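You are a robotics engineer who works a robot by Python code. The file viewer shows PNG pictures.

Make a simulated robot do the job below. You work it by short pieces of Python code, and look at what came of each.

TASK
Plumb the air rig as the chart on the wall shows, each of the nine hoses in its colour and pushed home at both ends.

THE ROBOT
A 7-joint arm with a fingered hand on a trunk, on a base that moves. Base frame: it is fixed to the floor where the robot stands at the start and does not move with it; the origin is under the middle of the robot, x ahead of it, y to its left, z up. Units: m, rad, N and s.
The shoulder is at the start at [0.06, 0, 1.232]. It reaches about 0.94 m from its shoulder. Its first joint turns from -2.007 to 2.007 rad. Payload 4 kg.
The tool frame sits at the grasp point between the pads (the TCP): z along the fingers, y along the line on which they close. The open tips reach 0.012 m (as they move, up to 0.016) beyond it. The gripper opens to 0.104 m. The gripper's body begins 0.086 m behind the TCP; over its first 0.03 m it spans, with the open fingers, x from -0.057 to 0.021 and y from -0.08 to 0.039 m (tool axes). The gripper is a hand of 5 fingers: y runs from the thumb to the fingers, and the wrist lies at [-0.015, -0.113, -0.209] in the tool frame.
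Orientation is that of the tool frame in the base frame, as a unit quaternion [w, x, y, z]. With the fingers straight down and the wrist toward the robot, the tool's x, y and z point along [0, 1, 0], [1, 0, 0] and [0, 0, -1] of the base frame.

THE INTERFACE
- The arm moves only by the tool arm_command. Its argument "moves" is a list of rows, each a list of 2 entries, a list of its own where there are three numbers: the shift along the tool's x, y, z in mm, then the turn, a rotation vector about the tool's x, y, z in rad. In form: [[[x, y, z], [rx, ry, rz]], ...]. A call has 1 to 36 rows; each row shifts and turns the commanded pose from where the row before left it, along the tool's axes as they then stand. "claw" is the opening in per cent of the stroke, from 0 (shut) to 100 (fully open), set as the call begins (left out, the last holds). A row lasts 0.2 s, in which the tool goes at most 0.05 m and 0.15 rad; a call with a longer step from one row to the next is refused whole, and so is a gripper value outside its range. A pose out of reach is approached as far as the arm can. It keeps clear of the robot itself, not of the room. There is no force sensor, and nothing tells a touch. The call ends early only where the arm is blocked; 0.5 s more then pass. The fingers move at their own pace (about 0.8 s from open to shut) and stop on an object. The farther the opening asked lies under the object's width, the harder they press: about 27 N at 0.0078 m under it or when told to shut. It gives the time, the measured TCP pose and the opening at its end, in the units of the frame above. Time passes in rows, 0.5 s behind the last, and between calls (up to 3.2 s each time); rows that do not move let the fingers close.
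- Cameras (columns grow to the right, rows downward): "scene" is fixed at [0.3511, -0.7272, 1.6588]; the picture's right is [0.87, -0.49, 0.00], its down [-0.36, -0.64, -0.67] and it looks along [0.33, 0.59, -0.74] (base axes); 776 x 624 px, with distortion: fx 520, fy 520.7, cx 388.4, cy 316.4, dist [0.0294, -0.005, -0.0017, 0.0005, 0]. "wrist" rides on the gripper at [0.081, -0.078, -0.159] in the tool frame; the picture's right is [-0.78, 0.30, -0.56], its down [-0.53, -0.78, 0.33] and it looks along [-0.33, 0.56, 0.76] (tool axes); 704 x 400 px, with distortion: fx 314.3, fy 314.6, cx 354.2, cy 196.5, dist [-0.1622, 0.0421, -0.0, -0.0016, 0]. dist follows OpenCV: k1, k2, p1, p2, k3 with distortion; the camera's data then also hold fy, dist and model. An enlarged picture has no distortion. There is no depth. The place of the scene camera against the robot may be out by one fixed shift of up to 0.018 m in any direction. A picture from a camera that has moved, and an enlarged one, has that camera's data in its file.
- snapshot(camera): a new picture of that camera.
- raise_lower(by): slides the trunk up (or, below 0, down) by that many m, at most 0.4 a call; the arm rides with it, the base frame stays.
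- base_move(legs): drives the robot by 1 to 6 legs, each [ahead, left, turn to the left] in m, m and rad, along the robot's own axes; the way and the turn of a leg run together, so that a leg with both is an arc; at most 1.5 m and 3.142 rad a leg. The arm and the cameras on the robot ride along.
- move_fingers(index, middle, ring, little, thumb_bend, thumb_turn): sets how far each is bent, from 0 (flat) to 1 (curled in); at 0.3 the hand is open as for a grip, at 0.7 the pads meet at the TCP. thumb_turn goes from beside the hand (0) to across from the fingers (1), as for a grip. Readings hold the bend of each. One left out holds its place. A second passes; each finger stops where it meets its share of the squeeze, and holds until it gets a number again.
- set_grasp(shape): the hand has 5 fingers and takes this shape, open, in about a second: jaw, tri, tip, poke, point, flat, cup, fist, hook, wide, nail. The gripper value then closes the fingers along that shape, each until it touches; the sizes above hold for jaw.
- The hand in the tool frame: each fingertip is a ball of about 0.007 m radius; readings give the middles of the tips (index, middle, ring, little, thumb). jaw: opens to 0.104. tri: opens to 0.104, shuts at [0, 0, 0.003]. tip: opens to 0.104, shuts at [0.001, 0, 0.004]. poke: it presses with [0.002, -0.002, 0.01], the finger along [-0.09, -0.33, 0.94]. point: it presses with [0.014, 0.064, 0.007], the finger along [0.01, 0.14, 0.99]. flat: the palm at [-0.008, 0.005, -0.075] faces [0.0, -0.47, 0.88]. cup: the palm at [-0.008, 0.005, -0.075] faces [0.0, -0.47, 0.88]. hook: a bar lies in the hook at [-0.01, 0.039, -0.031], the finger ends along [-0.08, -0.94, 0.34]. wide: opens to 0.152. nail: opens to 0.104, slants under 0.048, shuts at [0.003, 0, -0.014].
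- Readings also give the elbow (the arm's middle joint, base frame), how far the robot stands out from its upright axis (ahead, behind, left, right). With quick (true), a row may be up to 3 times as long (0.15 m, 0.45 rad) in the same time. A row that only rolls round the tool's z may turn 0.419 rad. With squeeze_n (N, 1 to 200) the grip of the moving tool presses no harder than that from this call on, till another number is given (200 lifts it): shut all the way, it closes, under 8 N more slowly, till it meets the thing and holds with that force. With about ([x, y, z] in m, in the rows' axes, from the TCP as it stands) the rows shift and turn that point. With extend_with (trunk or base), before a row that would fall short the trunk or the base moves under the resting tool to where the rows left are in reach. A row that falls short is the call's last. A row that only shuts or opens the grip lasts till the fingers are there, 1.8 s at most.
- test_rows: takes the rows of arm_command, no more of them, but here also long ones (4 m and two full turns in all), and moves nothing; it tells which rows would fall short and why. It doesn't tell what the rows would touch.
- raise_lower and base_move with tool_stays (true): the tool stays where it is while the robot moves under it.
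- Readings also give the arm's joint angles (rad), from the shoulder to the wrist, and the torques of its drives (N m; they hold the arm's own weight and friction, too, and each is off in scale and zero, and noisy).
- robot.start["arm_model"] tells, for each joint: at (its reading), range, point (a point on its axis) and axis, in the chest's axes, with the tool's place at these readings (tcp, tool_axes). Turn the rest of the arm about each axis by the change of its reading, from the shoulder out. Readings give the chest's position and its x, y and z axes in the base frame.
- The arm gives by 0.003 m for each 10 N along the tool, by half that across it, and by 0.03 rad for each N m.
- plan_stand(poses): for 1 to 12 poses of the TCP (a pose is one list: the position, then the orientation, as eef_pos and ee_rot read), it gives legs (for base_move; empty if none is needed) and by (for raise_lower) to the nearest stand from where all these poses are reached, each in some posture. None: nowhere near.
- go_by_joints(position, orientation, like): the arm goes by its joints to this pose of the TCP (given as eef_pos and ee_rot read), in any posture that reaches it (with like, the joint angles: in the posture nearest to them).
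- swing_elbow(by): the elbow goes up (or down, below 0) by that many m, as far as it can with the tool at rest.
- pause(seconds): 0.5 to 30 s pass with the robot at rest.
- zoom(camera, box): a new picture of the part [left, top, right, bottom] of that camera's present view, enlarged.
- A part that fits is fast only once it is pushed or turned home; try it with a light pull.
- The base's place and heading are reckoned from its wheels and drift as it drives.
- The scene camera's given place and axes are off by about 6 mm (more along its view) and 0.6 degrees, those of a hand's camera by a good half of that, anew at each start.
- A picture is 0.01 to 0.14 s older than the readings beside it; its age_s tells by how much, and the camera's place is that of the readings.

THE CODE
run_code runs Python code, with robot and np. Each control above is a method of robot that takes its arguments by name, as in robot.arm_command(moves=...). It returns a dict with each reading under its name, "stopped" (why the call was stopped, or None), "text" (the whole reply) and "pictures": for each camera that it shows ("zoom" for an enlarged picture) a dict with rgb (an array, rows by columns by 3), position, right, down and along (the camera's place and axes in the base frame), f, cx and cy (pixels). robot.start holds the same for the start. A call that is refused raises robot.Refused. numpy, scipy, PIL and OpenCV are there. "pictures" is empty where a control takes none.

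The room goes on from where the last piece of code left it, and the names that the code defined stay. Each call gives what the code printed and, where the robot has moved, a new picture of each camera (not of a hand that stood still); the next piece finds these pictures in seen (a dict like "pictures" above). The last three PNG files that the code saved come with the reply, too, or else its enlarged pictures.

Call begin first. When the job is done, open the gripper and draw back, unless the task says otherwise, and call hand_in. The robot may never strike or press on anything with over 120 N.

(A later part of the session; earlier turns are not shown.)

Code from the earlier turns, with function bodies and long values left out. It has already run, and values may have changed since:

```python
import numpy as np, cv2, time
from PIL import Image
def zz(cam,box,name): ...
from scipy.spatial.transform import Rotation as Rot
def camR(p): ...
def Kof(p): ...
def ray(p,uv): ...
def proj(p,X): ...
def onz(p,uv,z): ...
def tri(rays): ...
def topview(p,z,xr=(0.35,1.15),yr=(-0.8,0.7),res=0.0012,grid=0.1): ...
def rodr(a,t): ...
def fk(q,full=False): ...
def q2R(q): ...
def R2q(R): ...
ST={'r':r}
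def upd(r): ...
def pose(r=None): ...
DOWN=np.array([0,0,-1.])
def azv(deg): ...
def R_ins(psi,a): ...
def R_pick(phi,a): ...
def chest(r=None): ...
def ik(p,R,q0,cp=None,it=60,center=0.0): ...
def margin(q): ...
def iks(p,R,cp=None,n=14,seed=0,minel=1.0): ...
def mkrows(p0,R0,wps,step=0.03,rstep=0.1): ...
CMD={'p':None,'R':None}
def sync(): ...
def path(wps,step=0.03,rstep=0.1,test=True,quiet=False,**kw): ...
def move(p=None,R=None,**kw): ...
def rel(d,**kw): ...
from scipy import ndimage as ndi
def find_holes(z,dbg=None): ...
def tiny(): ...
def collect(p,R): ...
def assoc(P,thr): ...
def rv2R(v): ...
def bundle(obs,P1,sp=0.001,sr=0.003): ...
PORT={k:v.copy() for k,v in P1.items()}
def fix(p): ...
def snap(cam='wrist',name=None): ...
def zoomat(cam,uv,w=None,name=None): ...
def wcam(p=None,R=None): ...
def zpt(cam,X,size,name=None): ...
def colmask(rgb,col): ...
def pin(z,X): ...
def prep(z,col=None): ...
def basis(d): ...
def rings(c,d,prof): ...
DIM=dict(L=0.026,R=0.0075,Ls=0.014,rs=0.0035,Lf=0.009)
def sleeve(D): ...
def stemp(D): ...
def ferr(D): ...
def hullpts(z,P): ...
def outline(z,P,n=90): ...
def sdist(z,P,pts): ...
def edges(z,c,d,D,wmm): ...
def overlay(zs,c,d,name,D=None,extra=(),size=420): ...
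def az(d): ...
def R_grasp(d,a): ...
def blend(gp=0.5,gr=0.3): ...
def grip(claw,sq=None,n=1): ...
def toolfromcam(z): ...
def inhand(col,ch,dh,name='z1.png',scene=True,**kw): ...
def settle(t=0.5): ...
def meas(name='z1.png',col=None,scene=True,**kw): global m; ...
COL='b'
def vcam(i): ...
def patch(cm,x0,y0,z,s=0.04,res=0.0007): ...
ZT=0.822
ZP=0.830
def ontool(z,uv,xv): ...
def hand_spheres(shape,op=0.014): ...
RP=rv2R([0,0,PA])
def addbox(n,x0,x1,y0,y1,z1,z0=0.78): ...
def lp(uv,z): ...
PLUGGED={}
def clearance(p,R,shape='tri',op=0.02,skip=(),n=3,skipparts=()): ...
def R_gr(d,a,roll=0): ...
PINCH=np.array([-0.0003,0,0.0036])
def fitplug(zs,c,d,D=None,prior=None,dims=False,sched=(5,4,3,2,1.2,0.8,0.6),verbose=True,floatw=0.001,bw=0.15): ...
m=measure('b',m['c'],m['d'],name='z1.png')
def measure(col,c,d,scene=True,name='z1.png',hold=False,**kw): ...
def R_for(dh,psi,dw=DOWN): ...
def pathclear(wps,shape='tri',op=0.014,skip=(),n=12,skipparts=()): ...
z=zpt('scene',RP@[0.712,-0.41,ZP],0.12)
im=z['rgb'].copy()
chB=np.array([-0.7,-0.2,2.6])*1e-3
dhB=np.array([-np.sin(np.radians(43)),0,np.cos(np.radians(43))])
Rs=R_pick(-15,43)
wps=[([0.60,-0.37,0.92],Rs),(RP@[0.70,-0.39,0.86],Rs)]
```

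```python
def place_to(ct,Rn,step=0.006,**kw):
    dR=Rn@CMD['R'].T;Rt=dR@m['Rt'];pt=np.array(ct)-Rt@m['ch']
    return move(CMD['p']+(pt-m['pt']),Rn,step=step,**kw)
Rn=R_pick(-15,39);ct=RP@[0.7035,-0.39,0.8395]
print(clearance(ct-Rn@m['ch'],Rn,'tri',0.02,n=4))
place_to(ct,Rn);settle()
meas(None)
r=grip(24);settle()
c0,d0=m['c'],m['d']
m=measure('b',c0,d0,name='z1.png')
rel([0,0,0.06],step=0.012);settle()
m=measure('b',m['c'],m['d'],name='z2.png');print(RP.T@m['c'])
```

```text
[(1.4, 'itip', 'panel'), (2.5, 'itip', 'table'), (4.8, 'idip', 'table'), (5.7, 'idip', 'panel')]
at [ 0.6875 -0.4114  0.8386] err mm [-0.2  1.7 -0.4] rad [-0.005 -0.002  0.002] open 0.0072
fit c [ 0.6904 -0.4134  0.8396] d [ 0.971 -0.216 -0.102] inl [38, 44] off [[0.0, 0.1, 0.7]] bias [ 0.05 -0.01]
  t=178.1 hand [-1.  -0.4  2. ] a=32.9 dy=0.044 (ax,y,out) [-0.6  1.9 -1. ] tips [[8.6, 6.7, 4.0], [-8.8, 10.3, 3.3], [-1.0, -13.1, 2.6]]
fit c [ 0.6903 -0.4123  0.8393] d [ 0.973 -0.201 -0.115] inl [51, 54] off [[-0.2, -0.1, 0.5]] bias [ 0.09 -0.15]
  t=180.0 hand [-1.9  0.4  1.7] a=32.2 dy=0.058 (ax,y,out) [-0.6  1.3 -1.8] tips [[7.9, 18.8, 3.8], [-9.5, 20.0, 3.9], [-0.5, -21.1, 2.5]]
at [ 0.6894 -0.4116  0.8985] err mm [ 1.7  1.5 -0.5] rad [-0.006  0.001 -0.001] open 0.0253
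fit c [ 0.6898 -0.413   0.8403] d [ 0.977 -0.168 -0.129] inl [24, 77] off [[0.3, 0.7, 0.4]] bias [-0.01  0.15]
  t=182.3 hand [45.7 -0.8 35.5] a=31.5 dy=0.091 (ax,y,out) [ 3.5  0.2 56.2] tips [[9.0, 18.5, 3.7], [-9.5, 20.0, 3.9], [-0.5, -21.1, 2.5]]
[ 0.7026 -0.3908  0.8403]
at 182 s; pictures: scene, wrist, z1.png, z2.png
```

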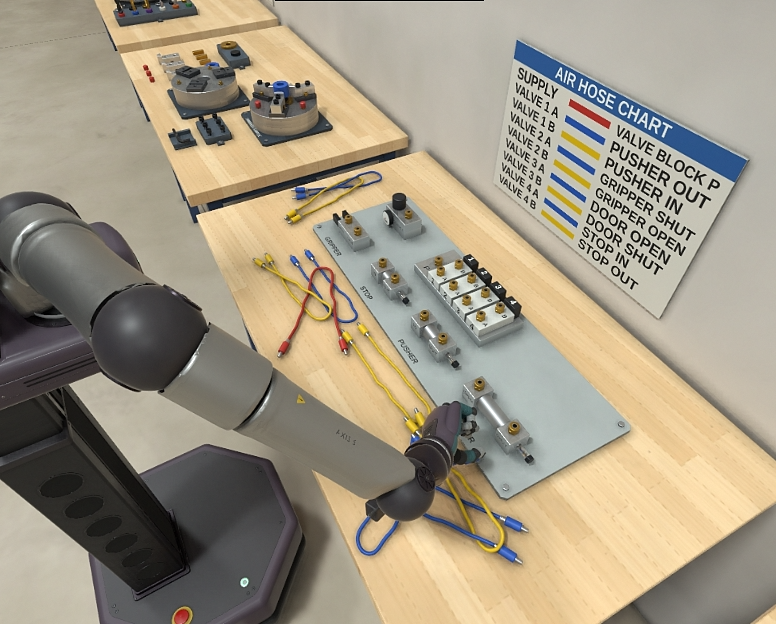

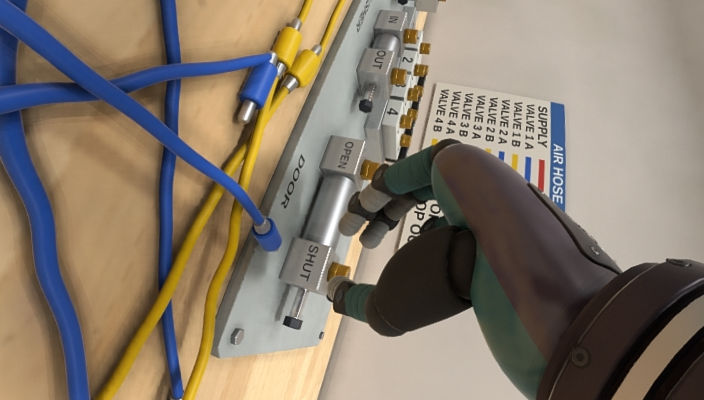

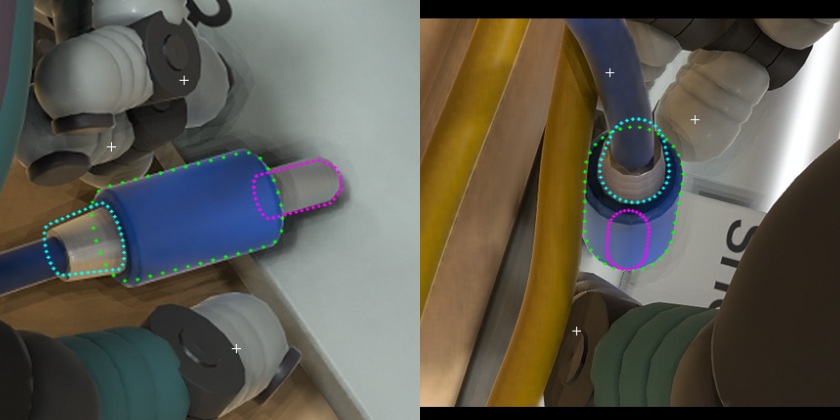

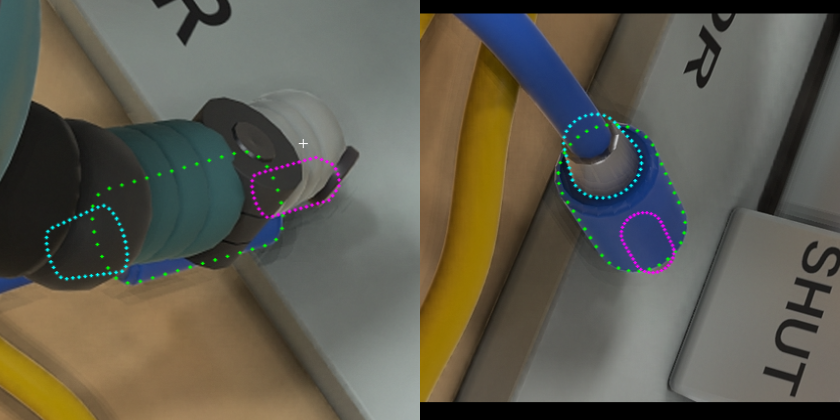

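```python
def R_A(d,a,roll=0):
    d=np.array(d)/np.linalg.norm(d);return rv2R(d*np.radians(roll))@R_grasp(-d,180-a)
def Rv(yaz): return R_ins(yaz+90,0)
cB,dB=m['c'],m['d']
for a in (40,45):
    for roll in (-10,0,10):
        Rg=R_A(dB,a,roll);print(a,roll,clearance(cB-Rg@PINCH,Rg,'tri',0.024,n=4))
Rg=R_A(dB,44,0);pg=cB-Rg@PINCH
wps=[([0.66,-0.38,0.98],Rv(10)),([0.66,-0.38,0.98],Rv(-60)),(pg+[0,0,0.06],Rg),(pg+[0,0,0.025],Rg,0.012)]
print(pathclear(wps))
path(wps,rstep=0.14);settle()
m=measure('b',cB,dB,name='z1.png');print(ST['r']['joint angles'])
```

```text
40 -10 [(1.9, 'ttip', 'panel'), (6.9, 'ttip', 'table'), (8.5, 'mtip', 'table'), (12.3, 'mtip', 'panel')]
40 0 [(4.3, 'ttip', 'panel'), (5.1, 'mtip', 'table'), (9.7, 'itip', 'panel'), (10.3, 'ttip', 'table')]
40 10 [(2.0, 'mtip', 'table'), (5.1, 'mdip', 'table'), (6.8, 'itip', 'panel'), (7.0, 'ttip', 'panel')]
45 -10 [(1.9, 'ttip', 'panel'), (6.9, 'ttip', 'table'), (9.1, 'mtip', 'table'), (11.9, 'itip', 'panel')]
45 0 [(4.3, 'ttip', 'panel'), (5.7, 'mtip', 'table'), (9.0, 'itip', 'panel'), (10.3, 'ttip', 'table')]
45 10 [(2.5, 'mtip', 'table'), (6.1, 'itip', 'panel'), (6.2, 'mdip', 'table'), (7.0, 'ttip', 'panel')]
[(61.7, 'itip', 'panel', 0.08), (121.3, 'idip', 'DS', 0.67), (60.0, 'mtip', 'panel', 1.0), (27.6, 'mtip', 'panel', 1.0)]
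at [ 0.6889 -0.412   0.8675] err mm [ 1.1  0.7 -0.8] rad [-0.006  0.001  0.005] open 0.0253
fit c [ 0.6908 -0.4114  0.8379] d [ 0.98  -0.187 -0.073] inl [17, 39] off [[-0.5, 0.6, -0.2]] bias [-0.01  0.03]
  t=189.3 hand [-17.4  -0.4  24.3] a=-47.3 dy=0.023 (ax,y,out) [  1.9   0.5 -27.1] tips [[9.0, 18.5, 3.7], [-9.5, 20.0, 3.9], [-0.5, -21.1, 2.5]]
[0.04, 1.506, -0.853, 1.592, -0.127, -0.41, 2.206]
at 189 s; pictures: scene, wrist, z1.png
```

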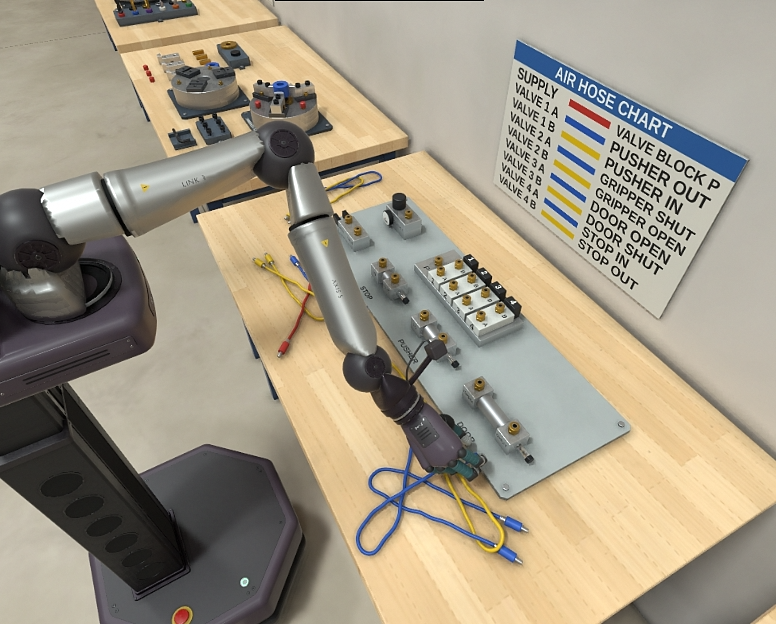

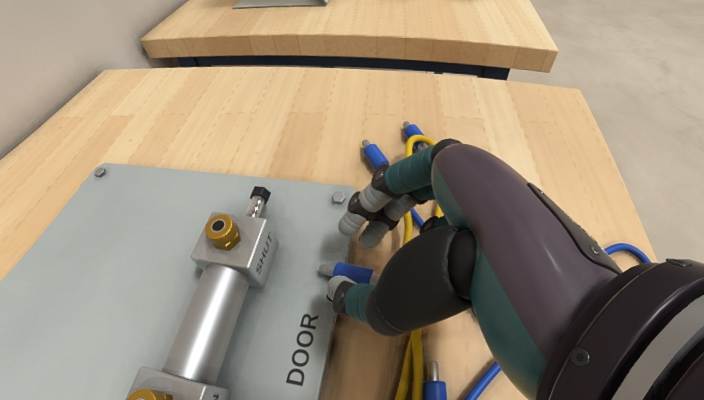

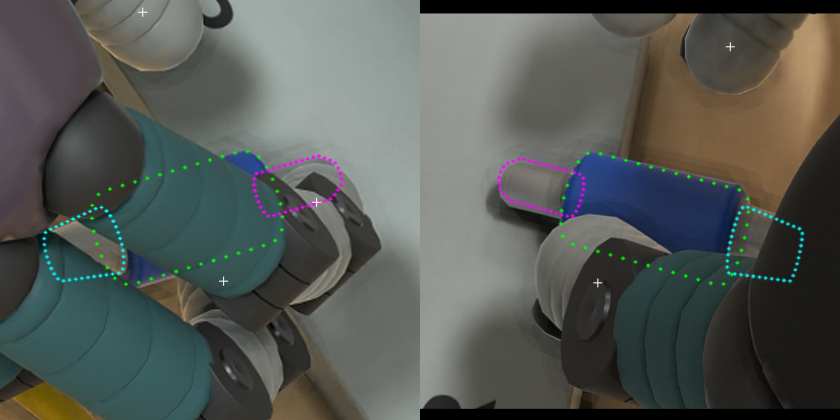

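```python
cE=(m['c']+cB)/2;tg=PINCH+m['dh']*0.0015
e=cE-(m['pt']+m['Rt']@tg);rel(e,step=0.008);settle()
m=measure('b',cE,m['d'],name=None,sched=(3,2,1.2,0.8,0.6))
r=grip(0,sq=10)
meas('z1.png',sched=(3,2,1.2,0.8,0.6))
rel([-0.005,0,0.05],step=0.012);settle()
meas('z2.png',sched=(3,2,1.2,0.8,0.6))
```

```text
at [ 0.6861 -0.411   0.8424] err mm [ 0.7  1.8 -0.4] rad [-0.006  0.001  0.005] open 0.0253
fit c [ 0.6909 -0.4117  0.8377] d [ 0.98  -0.169 -0.109] inl [55, 55] off [[0.0, 1.2, -0.0]] bias [0.15 0.03]
  t=191.0 hand [0.9 0.7 6.9] a=-45.3 dy=0.006 (ax,y,out) [ 3.5  1.7 -1.8] tips [[9.0, 18.5, 3.7], [-9.5, 20.0, 3.9], [-0.5, -21.1, 2.5]]
fit c [ 0.6904 -0.413   0.8382] d [ 0.974 -0.131 -0.182] inl [39, 41] off [[0.1, 0.8, 0.0]] bias [ 0.01 -0.  ]
  t=192.7 hand [0.9 1.4 6.6] a=-41.0 dy=-0.032 (ax,y,out) [ 3.1  1.6 -1.2] tips [[9.5, 10.8, 4.6], [-9.5, 12.1, 3.6], [-0.4, -11.9, 2.7]]
at [ 0.6781 -0.4136  0.8932] err mm [-2.3 -0.8  0.4] rad [-0.006  0.001  0.005] open 0.0106
fit c [ 0.6832 -0.4142  0.8889] d [ 0.975 -0.144 -0.171] inl [38, 42] off [[1.2, 0.3, 0.3]] bias [0.04 0.01]
  t=194.8 hand [0.6 1.4 6.3] a=-41.8 dy=-0.020 (ax,y,out) [ 3.   1.7 -1.2] tips [[8.3, 10.5, 4.0], [-9.5, 12.1, 3.6], [-0.4, -11.9, 2.7]]
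at 195 s; pictures: scene, wrist, z1.png, z2.png
```

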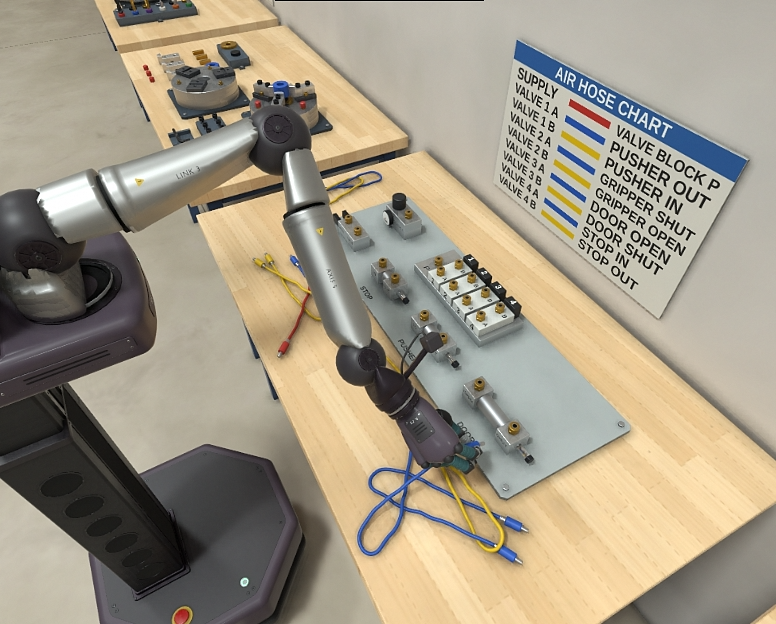

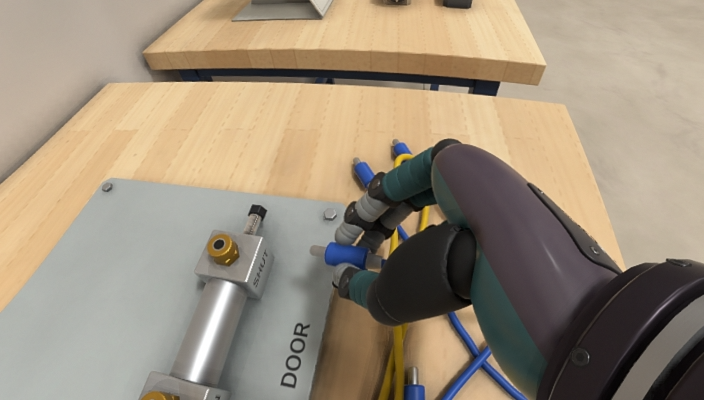

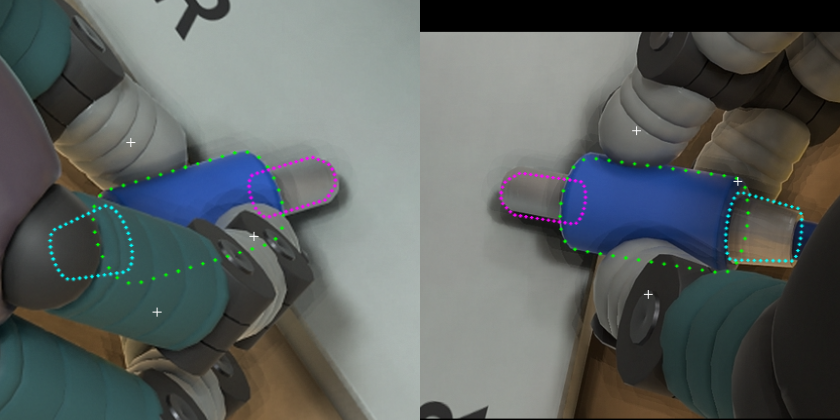

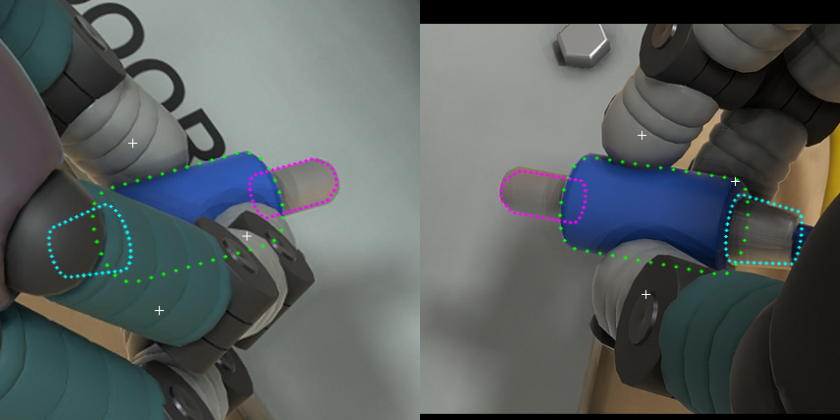

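```python
LTIP=DIM['L']/2+DIM['Ls']
def Rup(dh,yaz,dw=DOWN): return R_for(dh,yaz+90,dw)
for yaz in (-60,-45,-30,-15,0):
    Ri=Rup(m['dh'],yaz);pi_=PORT['DO']+[0,0,0.013]-Ri@m['ch']
    print(yaz,clearance(pi_,Ri,'tri',0.02,n=4,skip=('DO',)),[round(o[0],2) for o in iks(pi_,Ri,n=3)])
Ri=Rup(m['dh'],-35);pi_=PORT['DO']+[0,0,LTIP+0.02]-Ri@m['ch']
wps=[([0.69,-0.38,0.95],None),([0.73,-0.34,0.97],Ri),(pi_+[0,0,0.02],Ri),(pi_,Ri,0.01)]
print(pathclear(wps))
path(wps,step=0.02,rstep=0.1);settle()
meas('z1.png');print(ST['r']['joint angles'])
```

```text
-60 [(18.9, 'itip', 'door'), (22.6, 'ttip', 'door'), (24.5, 'idip', 'door'), (30.2, 'mtip', 'door')] [0.73, 0.73]
-45 [(18.9, 'itip', 'door'), (22.6, 'ttip', 'door'), (25.8, 'idip', 'door'), (30.2, 'mtip', 'door')] [1.02, 1.02]
-30 [(18.9, 'itip', 'door'), (22.6, 'ttip', 'door'), (26.4, 'idip', 'door'), (30.2, 'mtip', 'door')] [1.24, 1.23]
-15 [(18.9, 'itip', 'door'), (22.6, 'ttip', 'door'), (26.0, 'idip', 'door'), (30.2, 'mtip', 'door')] [1.22, 1.19]
0 [(18.9, 'itip', 'door'), (22.6, 'ttip', 'door'), (24.8, 'idip', 'door'), (30.2, 'mtip', 'door')] [1.11, 0.95]
[(56.8, 'mtip', 'panel', 0.08), (81.2, 'itip', 'DO', 1.0), (55.6, 'itip', 'DO', 1.0), (35.7, 'itip', 'DO', 1.0)]
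at [ 0.7786 -0.3087  0.933 ] err mm [ 0.3 -0.3  0.3] rad [-0.003 -0.001  0.001] open 0.0092
fit c [ 0.7779 -0.3114  0.9275] d [ 0.01  -0.002 -1.   ] inl [48, 38] off [[-0.3, 0.6, -0.4]] bias [ 0.06 -0.13]
  t=201.3 hand [1.6 0.4 4.8] a=-42.2 dy=-0.011 (ax,y,out) [2.3 0.6 0.1] tips [[9.3, 11.3, 3.6], [-8.8, 11.6, 3.8], [-0.4, -11.9, 2.7]]
[-0.024, 1.251, -0.478, 1.244, -0.955, 0.55, 1.108]
at 201 s; pictures: scene, wrist, z1.png
```

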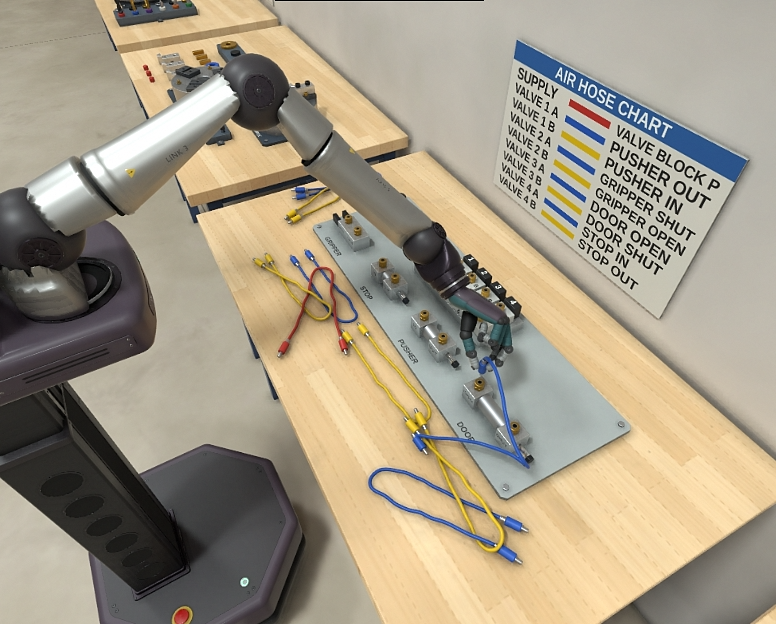

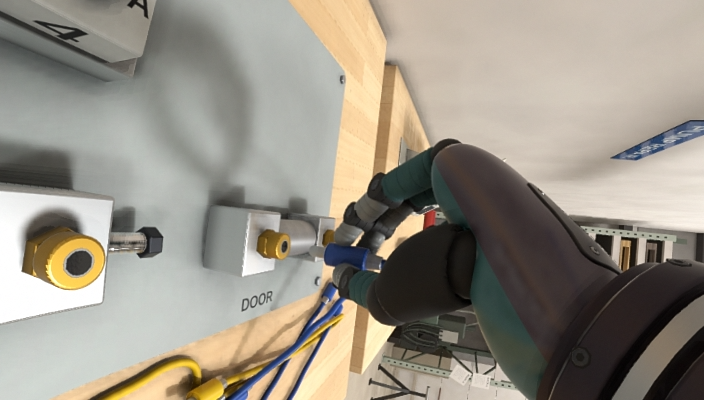

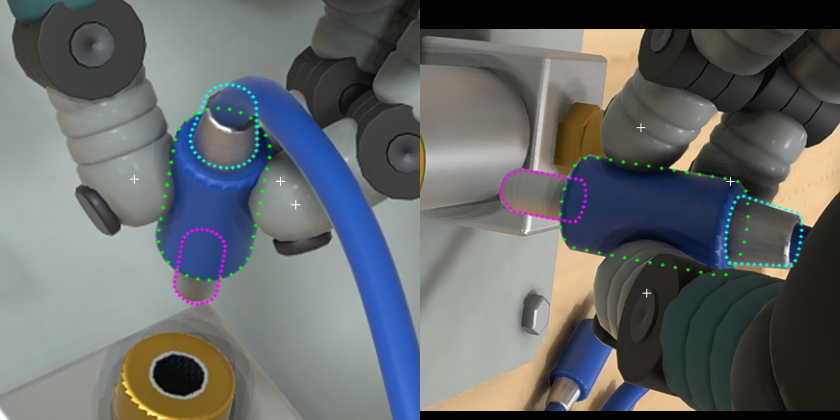

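```python
def find_holes(z,minr=0.2):
    im=z['rgb'];hsv=cv2.cvtColor(cv2.GaussianBlur(im,(0,0),0.7),cv2.COLOR_RGB2HSV).astype(int)
    br=(hsv[...,0]>12)&(hsv[...,0]<30)&(hsv[...,1]>120)&(hsv[...,2]>45)
    holes=ndi.binary_fill_holes(br)&~br
    lab,n=ndi.label(holes);out=[]
    for i in range(1,n+1):
        mm=lab==i;A=mm.sum()
        if A<60: continue
        if np.percentile(hsv[...,2][mm],35)>110: continue
        cs,_=cv2.findContours(mm.astype(np.uint8),cv2.RETR_EXTERNAL,cv2.CHAIN_APPROX_NONE)
        if len(cs[0])<8: continue
        e=cv2.fitEllipse(cs[0]);Ae=np.pi*(e[1][0]+1)*(e[1][1]+1)/4
        if abs(A/Ae-1)>0.1 or e[1][0]/e[1][1]<minr: continue
        yy,xx=np.nonzero(mm);out.append((np.array([xx.mean(),yy.mean()]),e[1][1]+1,e[1][0]+1))
    return out
def mport(k,name='z1.png',sched=(3,2,1.2,0.8,0.6),usehole=True):
    global m
    P=PORT[k];pm,Rm=pose();c=pm+Rm@m['ch'];d=Rm@m['dh'];mid=(c+P)/2
    zw=prep(zpt('wrist',mid,0.11),COL);zs=prep(zpt('scene',mid,0.12),COL)
    uv=pin(zw,P);dep=(P-zw['position'])@zw['_R'][:,2];ppm=zw['f']/dep/1000
    hs=[h for h in find_holes(zw) if np.linalg.norm(h[0]-uv)<5*ppm and abs(h[1]/ppm-9.2)<1.5] if usehole else []
    sh=None
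    if hs:
        sh=zw['_R']@np.r_[(uv-hs[0][0])/ppm/1000,0];zw['position']=zw['position']+sh;zw['exact']=True
    pt,Rt=toolfromcam(zw);c=pt+Rt@m['ch'];d=Rt@m['dh'];cp_=c.copy()
    c,d,q=fitplug([zs,zw],c,d,sched=sched,verbose=False,prior=lambda cc,dd:(cc-cp_)/0.003)
    pt,Rt=toolfromcam(zw);ch=Rt.T@(c-pt);dh=Rt.T@d;tip=c+d*LTIP
    print('  t=%.1f inl'%ST['r']['t'],q,'hole',None if sh is None else np.round(sh*1000,1),'hand',np.round(ch*1000,1),'a=%.1f'%np.degrees(np.arctan2(-dh[0],dh[2])),'TIP-port',np.round((tip-P)*1000,1),'tilt deg',np.round(np.degrees(d[:2]),1))
    if name: overlay([zs,zw],c,d,name,extra=[P,tip])
    m=dict(c=c,d=d,ch=ch,dh=dh,pt=pt,Rt=Rt,q=q,Z=[zs,zw],tip=tip,hole=sh is not None)
    return m
def tipto(k,h,upright=True,step=0.005,gain=1.0):
    dR=np.eye(3)
    if upright:
        ax=np.cross(m['d'],DOWN);s=np.linalg.norm(ax)
        if s>0.015: dR=rv2R(ax/s*np.arcsin(s))
    tip2=m['pt']+dR@(m['tip']-m['pt']);e=PORT[k]+[0,0,h]-tip2;e[:2]=e[:2]-(1-gain)*(PORT[k]-m['tip'])[:2]
    move(CMD['p']+e,dR@CMD['R'],step=step,quiet=True,test=False);settle()
mport('DO',None)
tipto('DO',0.007);mport('DO',None)
tipto('DO',0.004);mport('DO')
```

```text
t=201.3 inl [50, 31] hole [-0.3  0.1 -0.3] hand [1.6 0.1 4.7] a=-42.5 TIP-port [ 0.7  0.7 20. ] tilt deg [0.8 0.1]
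  t=202.7 inl [47, 32] hole [-0.4  0.1 -0.4] hand [0.9 0.9 6.3] a=-42.4 TIP-port [0.1 0.5 8. ] tilt deg [0.7 0.1]
  t=203.9 inl [47, 30] hole [ 1.3  0.1 -0.3] hand [0.8 1.2 7. ] a=-42.3 TIP-port [0.1 0.3 4.1] tilt deg [ 1.2 -0.3]
at 204 s; pictures: scene, wrist, z1.png
```

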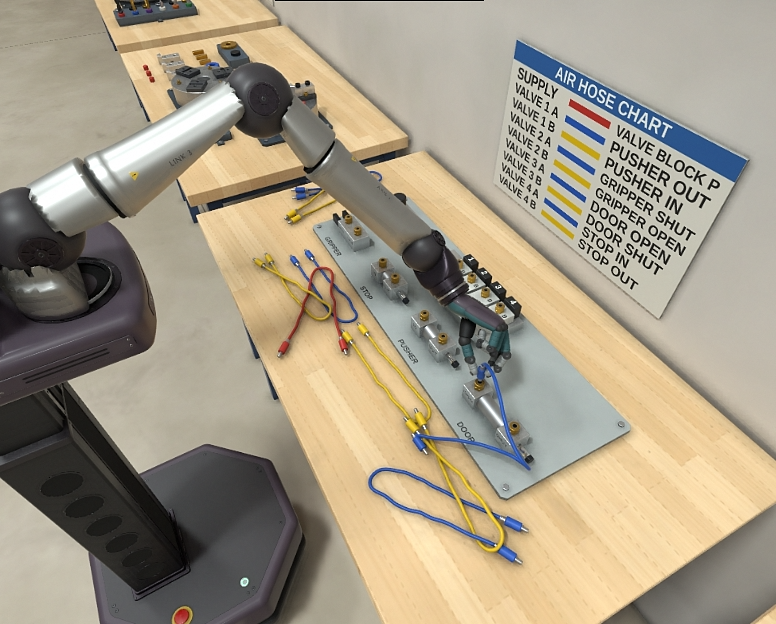

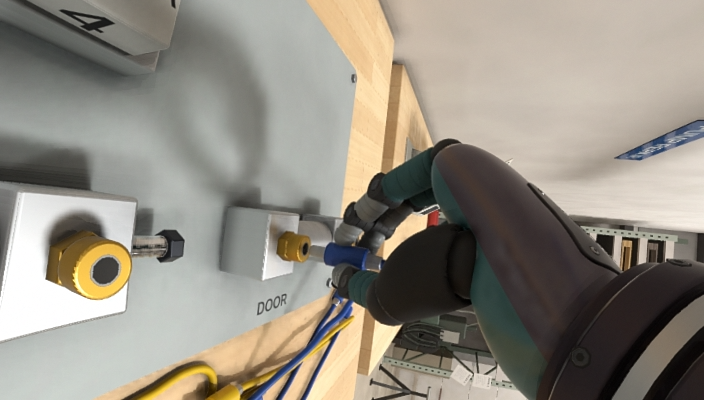

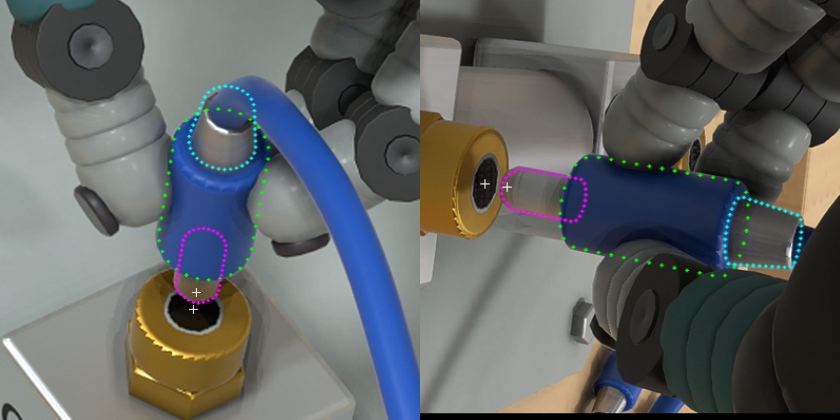

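```python
print(ST['r']['joint torques'])
rel([0,-0.0002,-0.009],step=0.003,quiet=True,test=False);settle();mport('DO','z1.png',usehole=False);print(ST['r']['joint torques'])
rel([0,0,-0.004],step=0.002,quiet=True,test=False);settle();mport('DO',None,usehole=False);print(ST['r']['joint torques'])
rel([0,0,-0.004],step=0.002,quiet=True,test=False);settle();mport('DO','z2.png',usehole=False);print(ST['r']['joint torques'],pose()[0]-CMD['p'])
```

```text
[0.1, -21.31, -4.96, -4.88, -0.51, 0.44, 0.07]
  t=205.7 inl [52, 40] hole None hand [0.7 0.9 5.2] a=-39.8 TIP-port [-0.  -0.4 -5.6] tilt deg [-1.2 -2. ]
[-0.24, -18.81, -3.34, -3.86, -0.08, -0.06, 0.18]
  t=207.1 inl [51, 37] hole None hand [0.6 0.6 4.7] a=-40.2 TIP-port [ 0.2 -0.3 -8. ] tilt deg [-0.3 -2.1]
[-0.02, -17.56, -2.6, -3.01, 0.13, -0.29, 0.21]
at [ 0.7792 -0.3098  0.9033] err mm [1.7 0.  4.6] rad [-0.008 -0.006  0.003] open 0.0093
  t=208.4 inl [50, 37] hole None hand [0.1 1.  4.9] a=-39.6 TIP-port [-0.2 -0.5 -8.9] tilt deg [-1.7 -1.8]
[0.1, -15.62, -1.71, -2.42, 0.4, -0.63, 0.29] [0.0017 0.0001 0.0044]
at 208 s; pictures: scene, wrist, z1.png, z2.png
```

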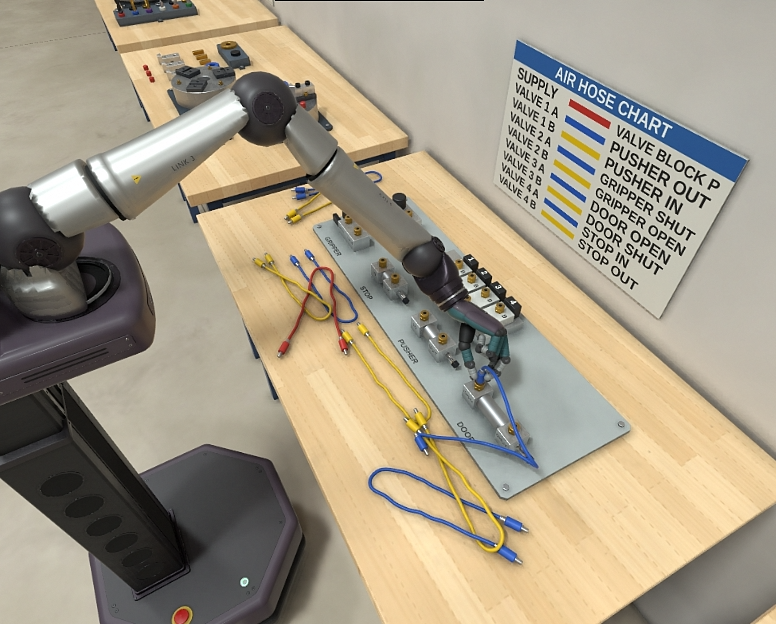

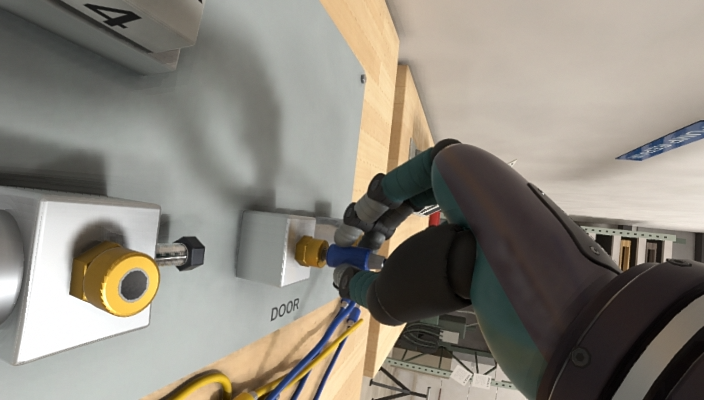

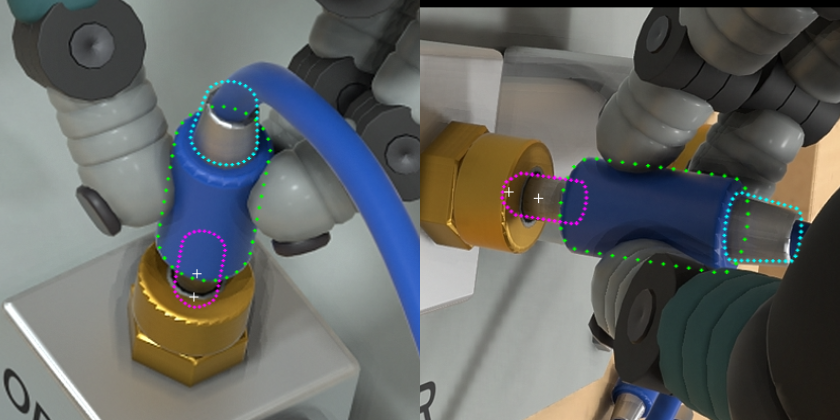

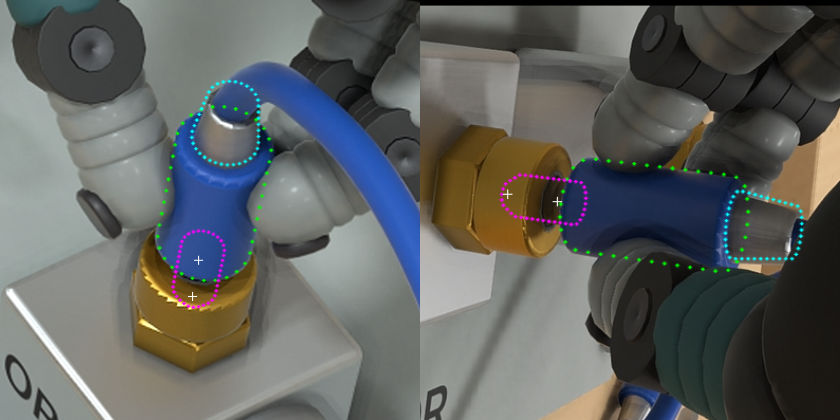

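```python
for i in range(3):
    rel([0,0,-0.003],step=0.002,quiet=True,test=False,squeeze_n=16);settle();mport('DO','z1.png',usehole=False);print(ST['r']['joint torques'],pose()[0]-CMD['p'])
    if (m['tip']-PORT['DO'])[2]<-0.0113: break
```

```text
at [ 0.7802 -0.3089  0.8999] err mm [2.7 0.9 4.2] rad [-0.008  0.002  0.002] open 0.01
  t=209.7 inl [50, 31] hole None hand [-0.8  1.2  5.4] a=-38.7 TIP-port [ -0.4  -0.9 -11.6] tilt deg [-1.5 -3.1]
[-0.29, -16.8, -2.2, -3.16, 0.23, -0.57, 0.3] [0.0026 0.0011 0.0042]
at 210 s; pictures: scene, wrist, z1.png
```

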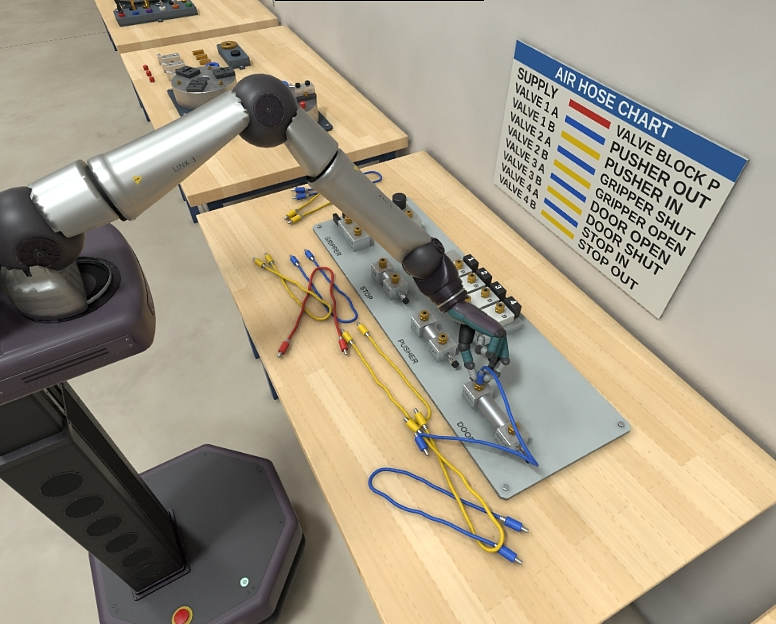

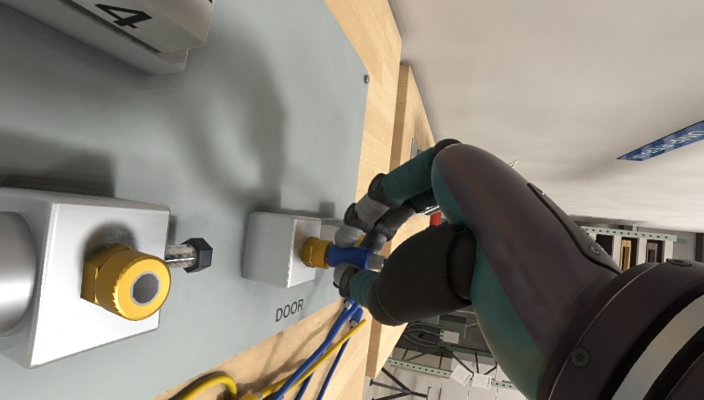

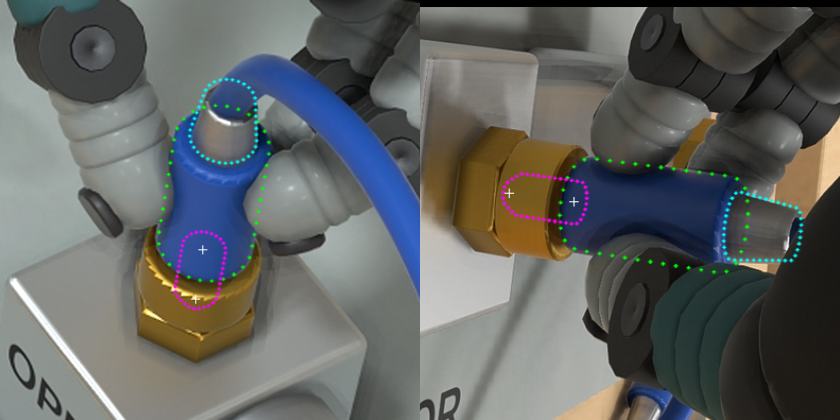

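```python
rel([0,0,-0.003],step=0.002,quiet=True,test=False);settle();mport('DO',None,usehole=False);print(ST['r']['joint torques'],pose()[0]-CMD['p'])
rel([0,0,0.007],step=0.002,quiet=True,test=False);settle();mport('DO',None,usehole=False);print(ST['r']['joint torques'],pose()[0]-CMD['p'])
rel([0,0,0.004],step=0.002,quiet=True,test=False);settle();mport('DO','z1.png',usehole=False);print(ST['r']['joint torques'],pose()[0]-CMD['p'])
```

```text
at [ 0.7806 -0.3089  0.8976] err mm [3.1 0.9 4.9] rad [-0.01   0.001  0.003] open 0.01
  t=210.8 inl [49, 32] hole None hand [-1.2  0.6  4.2] a=-39.2 TIP-port [ -0.5  -0.8 -12.5] tilt deg [-2.1 -2.3]
[-0.37, -14.63, -0.7, -3.06, 0.53, -1.4, 0.43] [0.0032 0.0008 0.0047]
  t=212.6 inl [53, 31] hole None hand [0.  1.3 5.9] a=-39.8 TIP-port [ -0.2  -0.7 -12.6] tilt deg [-0.5 -2.4]
[-0.37, -20.58, -4.52, -4.92, -0.41, 0.3, 0.17] [ 0.0016  0.     -0.0006]
  t=214.1 inl [52, 31] hole None hand [1.3 1.3 5.8] a=-40.8 TIP-port [  0.2  -0.6 -12.9] tilt deg [ 1.8 -2.6]
[0.58, -24.8, -7.46, -5.82, -1.03, 1.53, -0.09] [-0.0001  0.0011 -0.0037]
at 214 s; pictures: scene, wrist, z1.png
```

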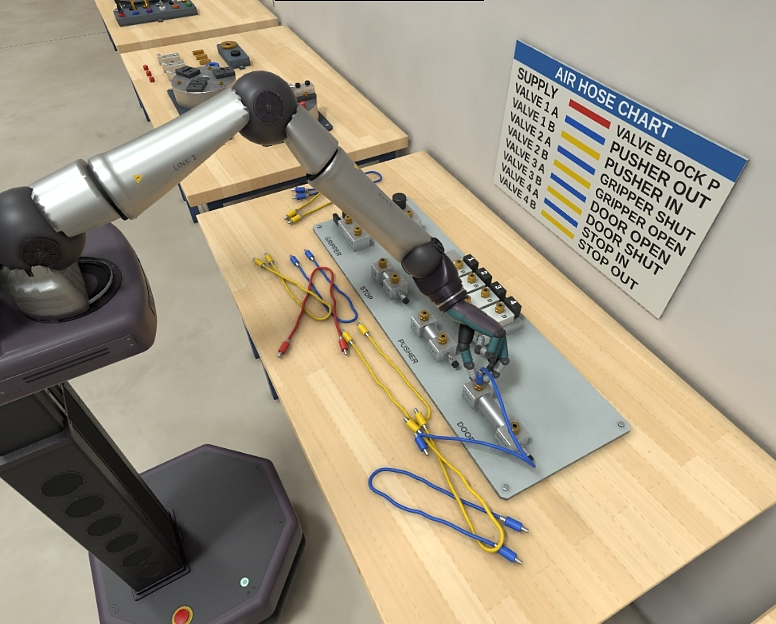

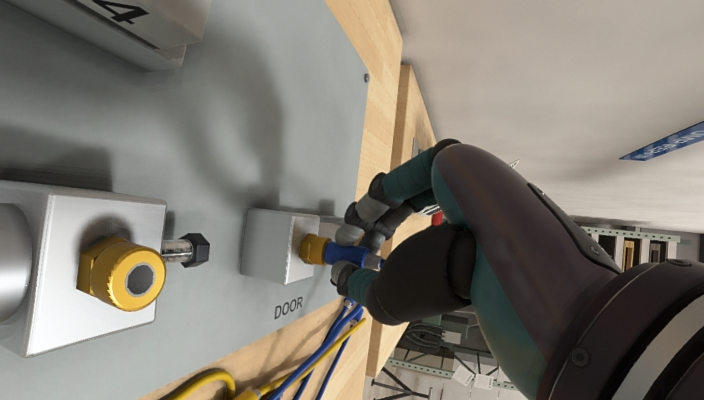

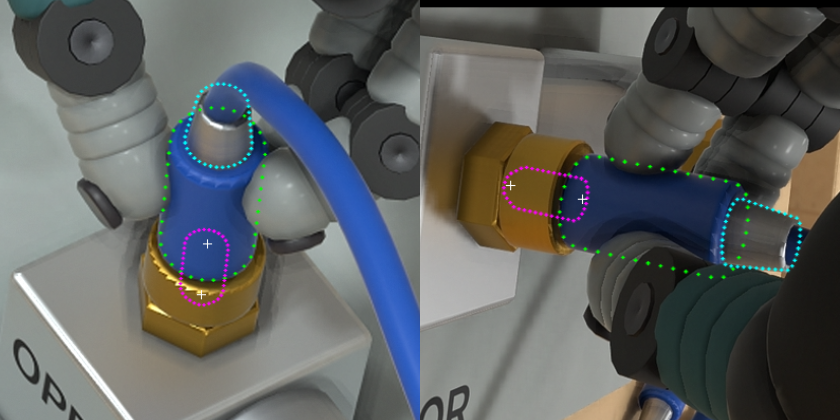

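```python
rel([0,0,-0.0035],step=0.002,quiet=True,test=False);grip(28)
hb=CMD['R']@np.array([0.707,0,-0.707]);hb[2]=0;hb/=np.linalg.norm(hb)
path([(CMD['p']+hb*0.025+[0,0,0.012],None,0.01),(CMD['p']+hb*0.04+[0,0,0.10],None,0.025)])
PLUGGED['DO']='b'
move([0.62,-0.05,1.08],Rv(-20),rstep=0.14);settle()
zz('scene',[350,340,570,580],'z1.png')
zs=prep(zpt('scene',PORT['DO']+[0,0,0.01],0.12),'b')
c,d,q=fitplug([zs],PORT['DO']+[0,0,0.0131],DOWN,prior=lambda cc,dd:np.r_[(cc+dd*0.0131-PORT['DO'])[:2]/0.0002]);print((c-PORT['DO'])*1000)
overlay([zs],c,d,'z2.png')
```

```text
at [ 0.8033 -0.2738  0.9976] err mm [ 2.9  3.3 -2.6] rad [-0.001  0.003  0.004] open 0.0291
at [ 0.62   -0.0477  1.0804] err mm [0.  2.3 0.4] rad [-0.003  0.005 -0.001] open 0.0291
fit c [ 0.7772 -0.3123  0.8949] d [ 0.015 -0.003 -1.   ] inl [76] off [] bias [0.17]
[-0.1765  0.0391 12.5802]
at 222 s; pictures: scene, wrist, z1.png, z2.png
```

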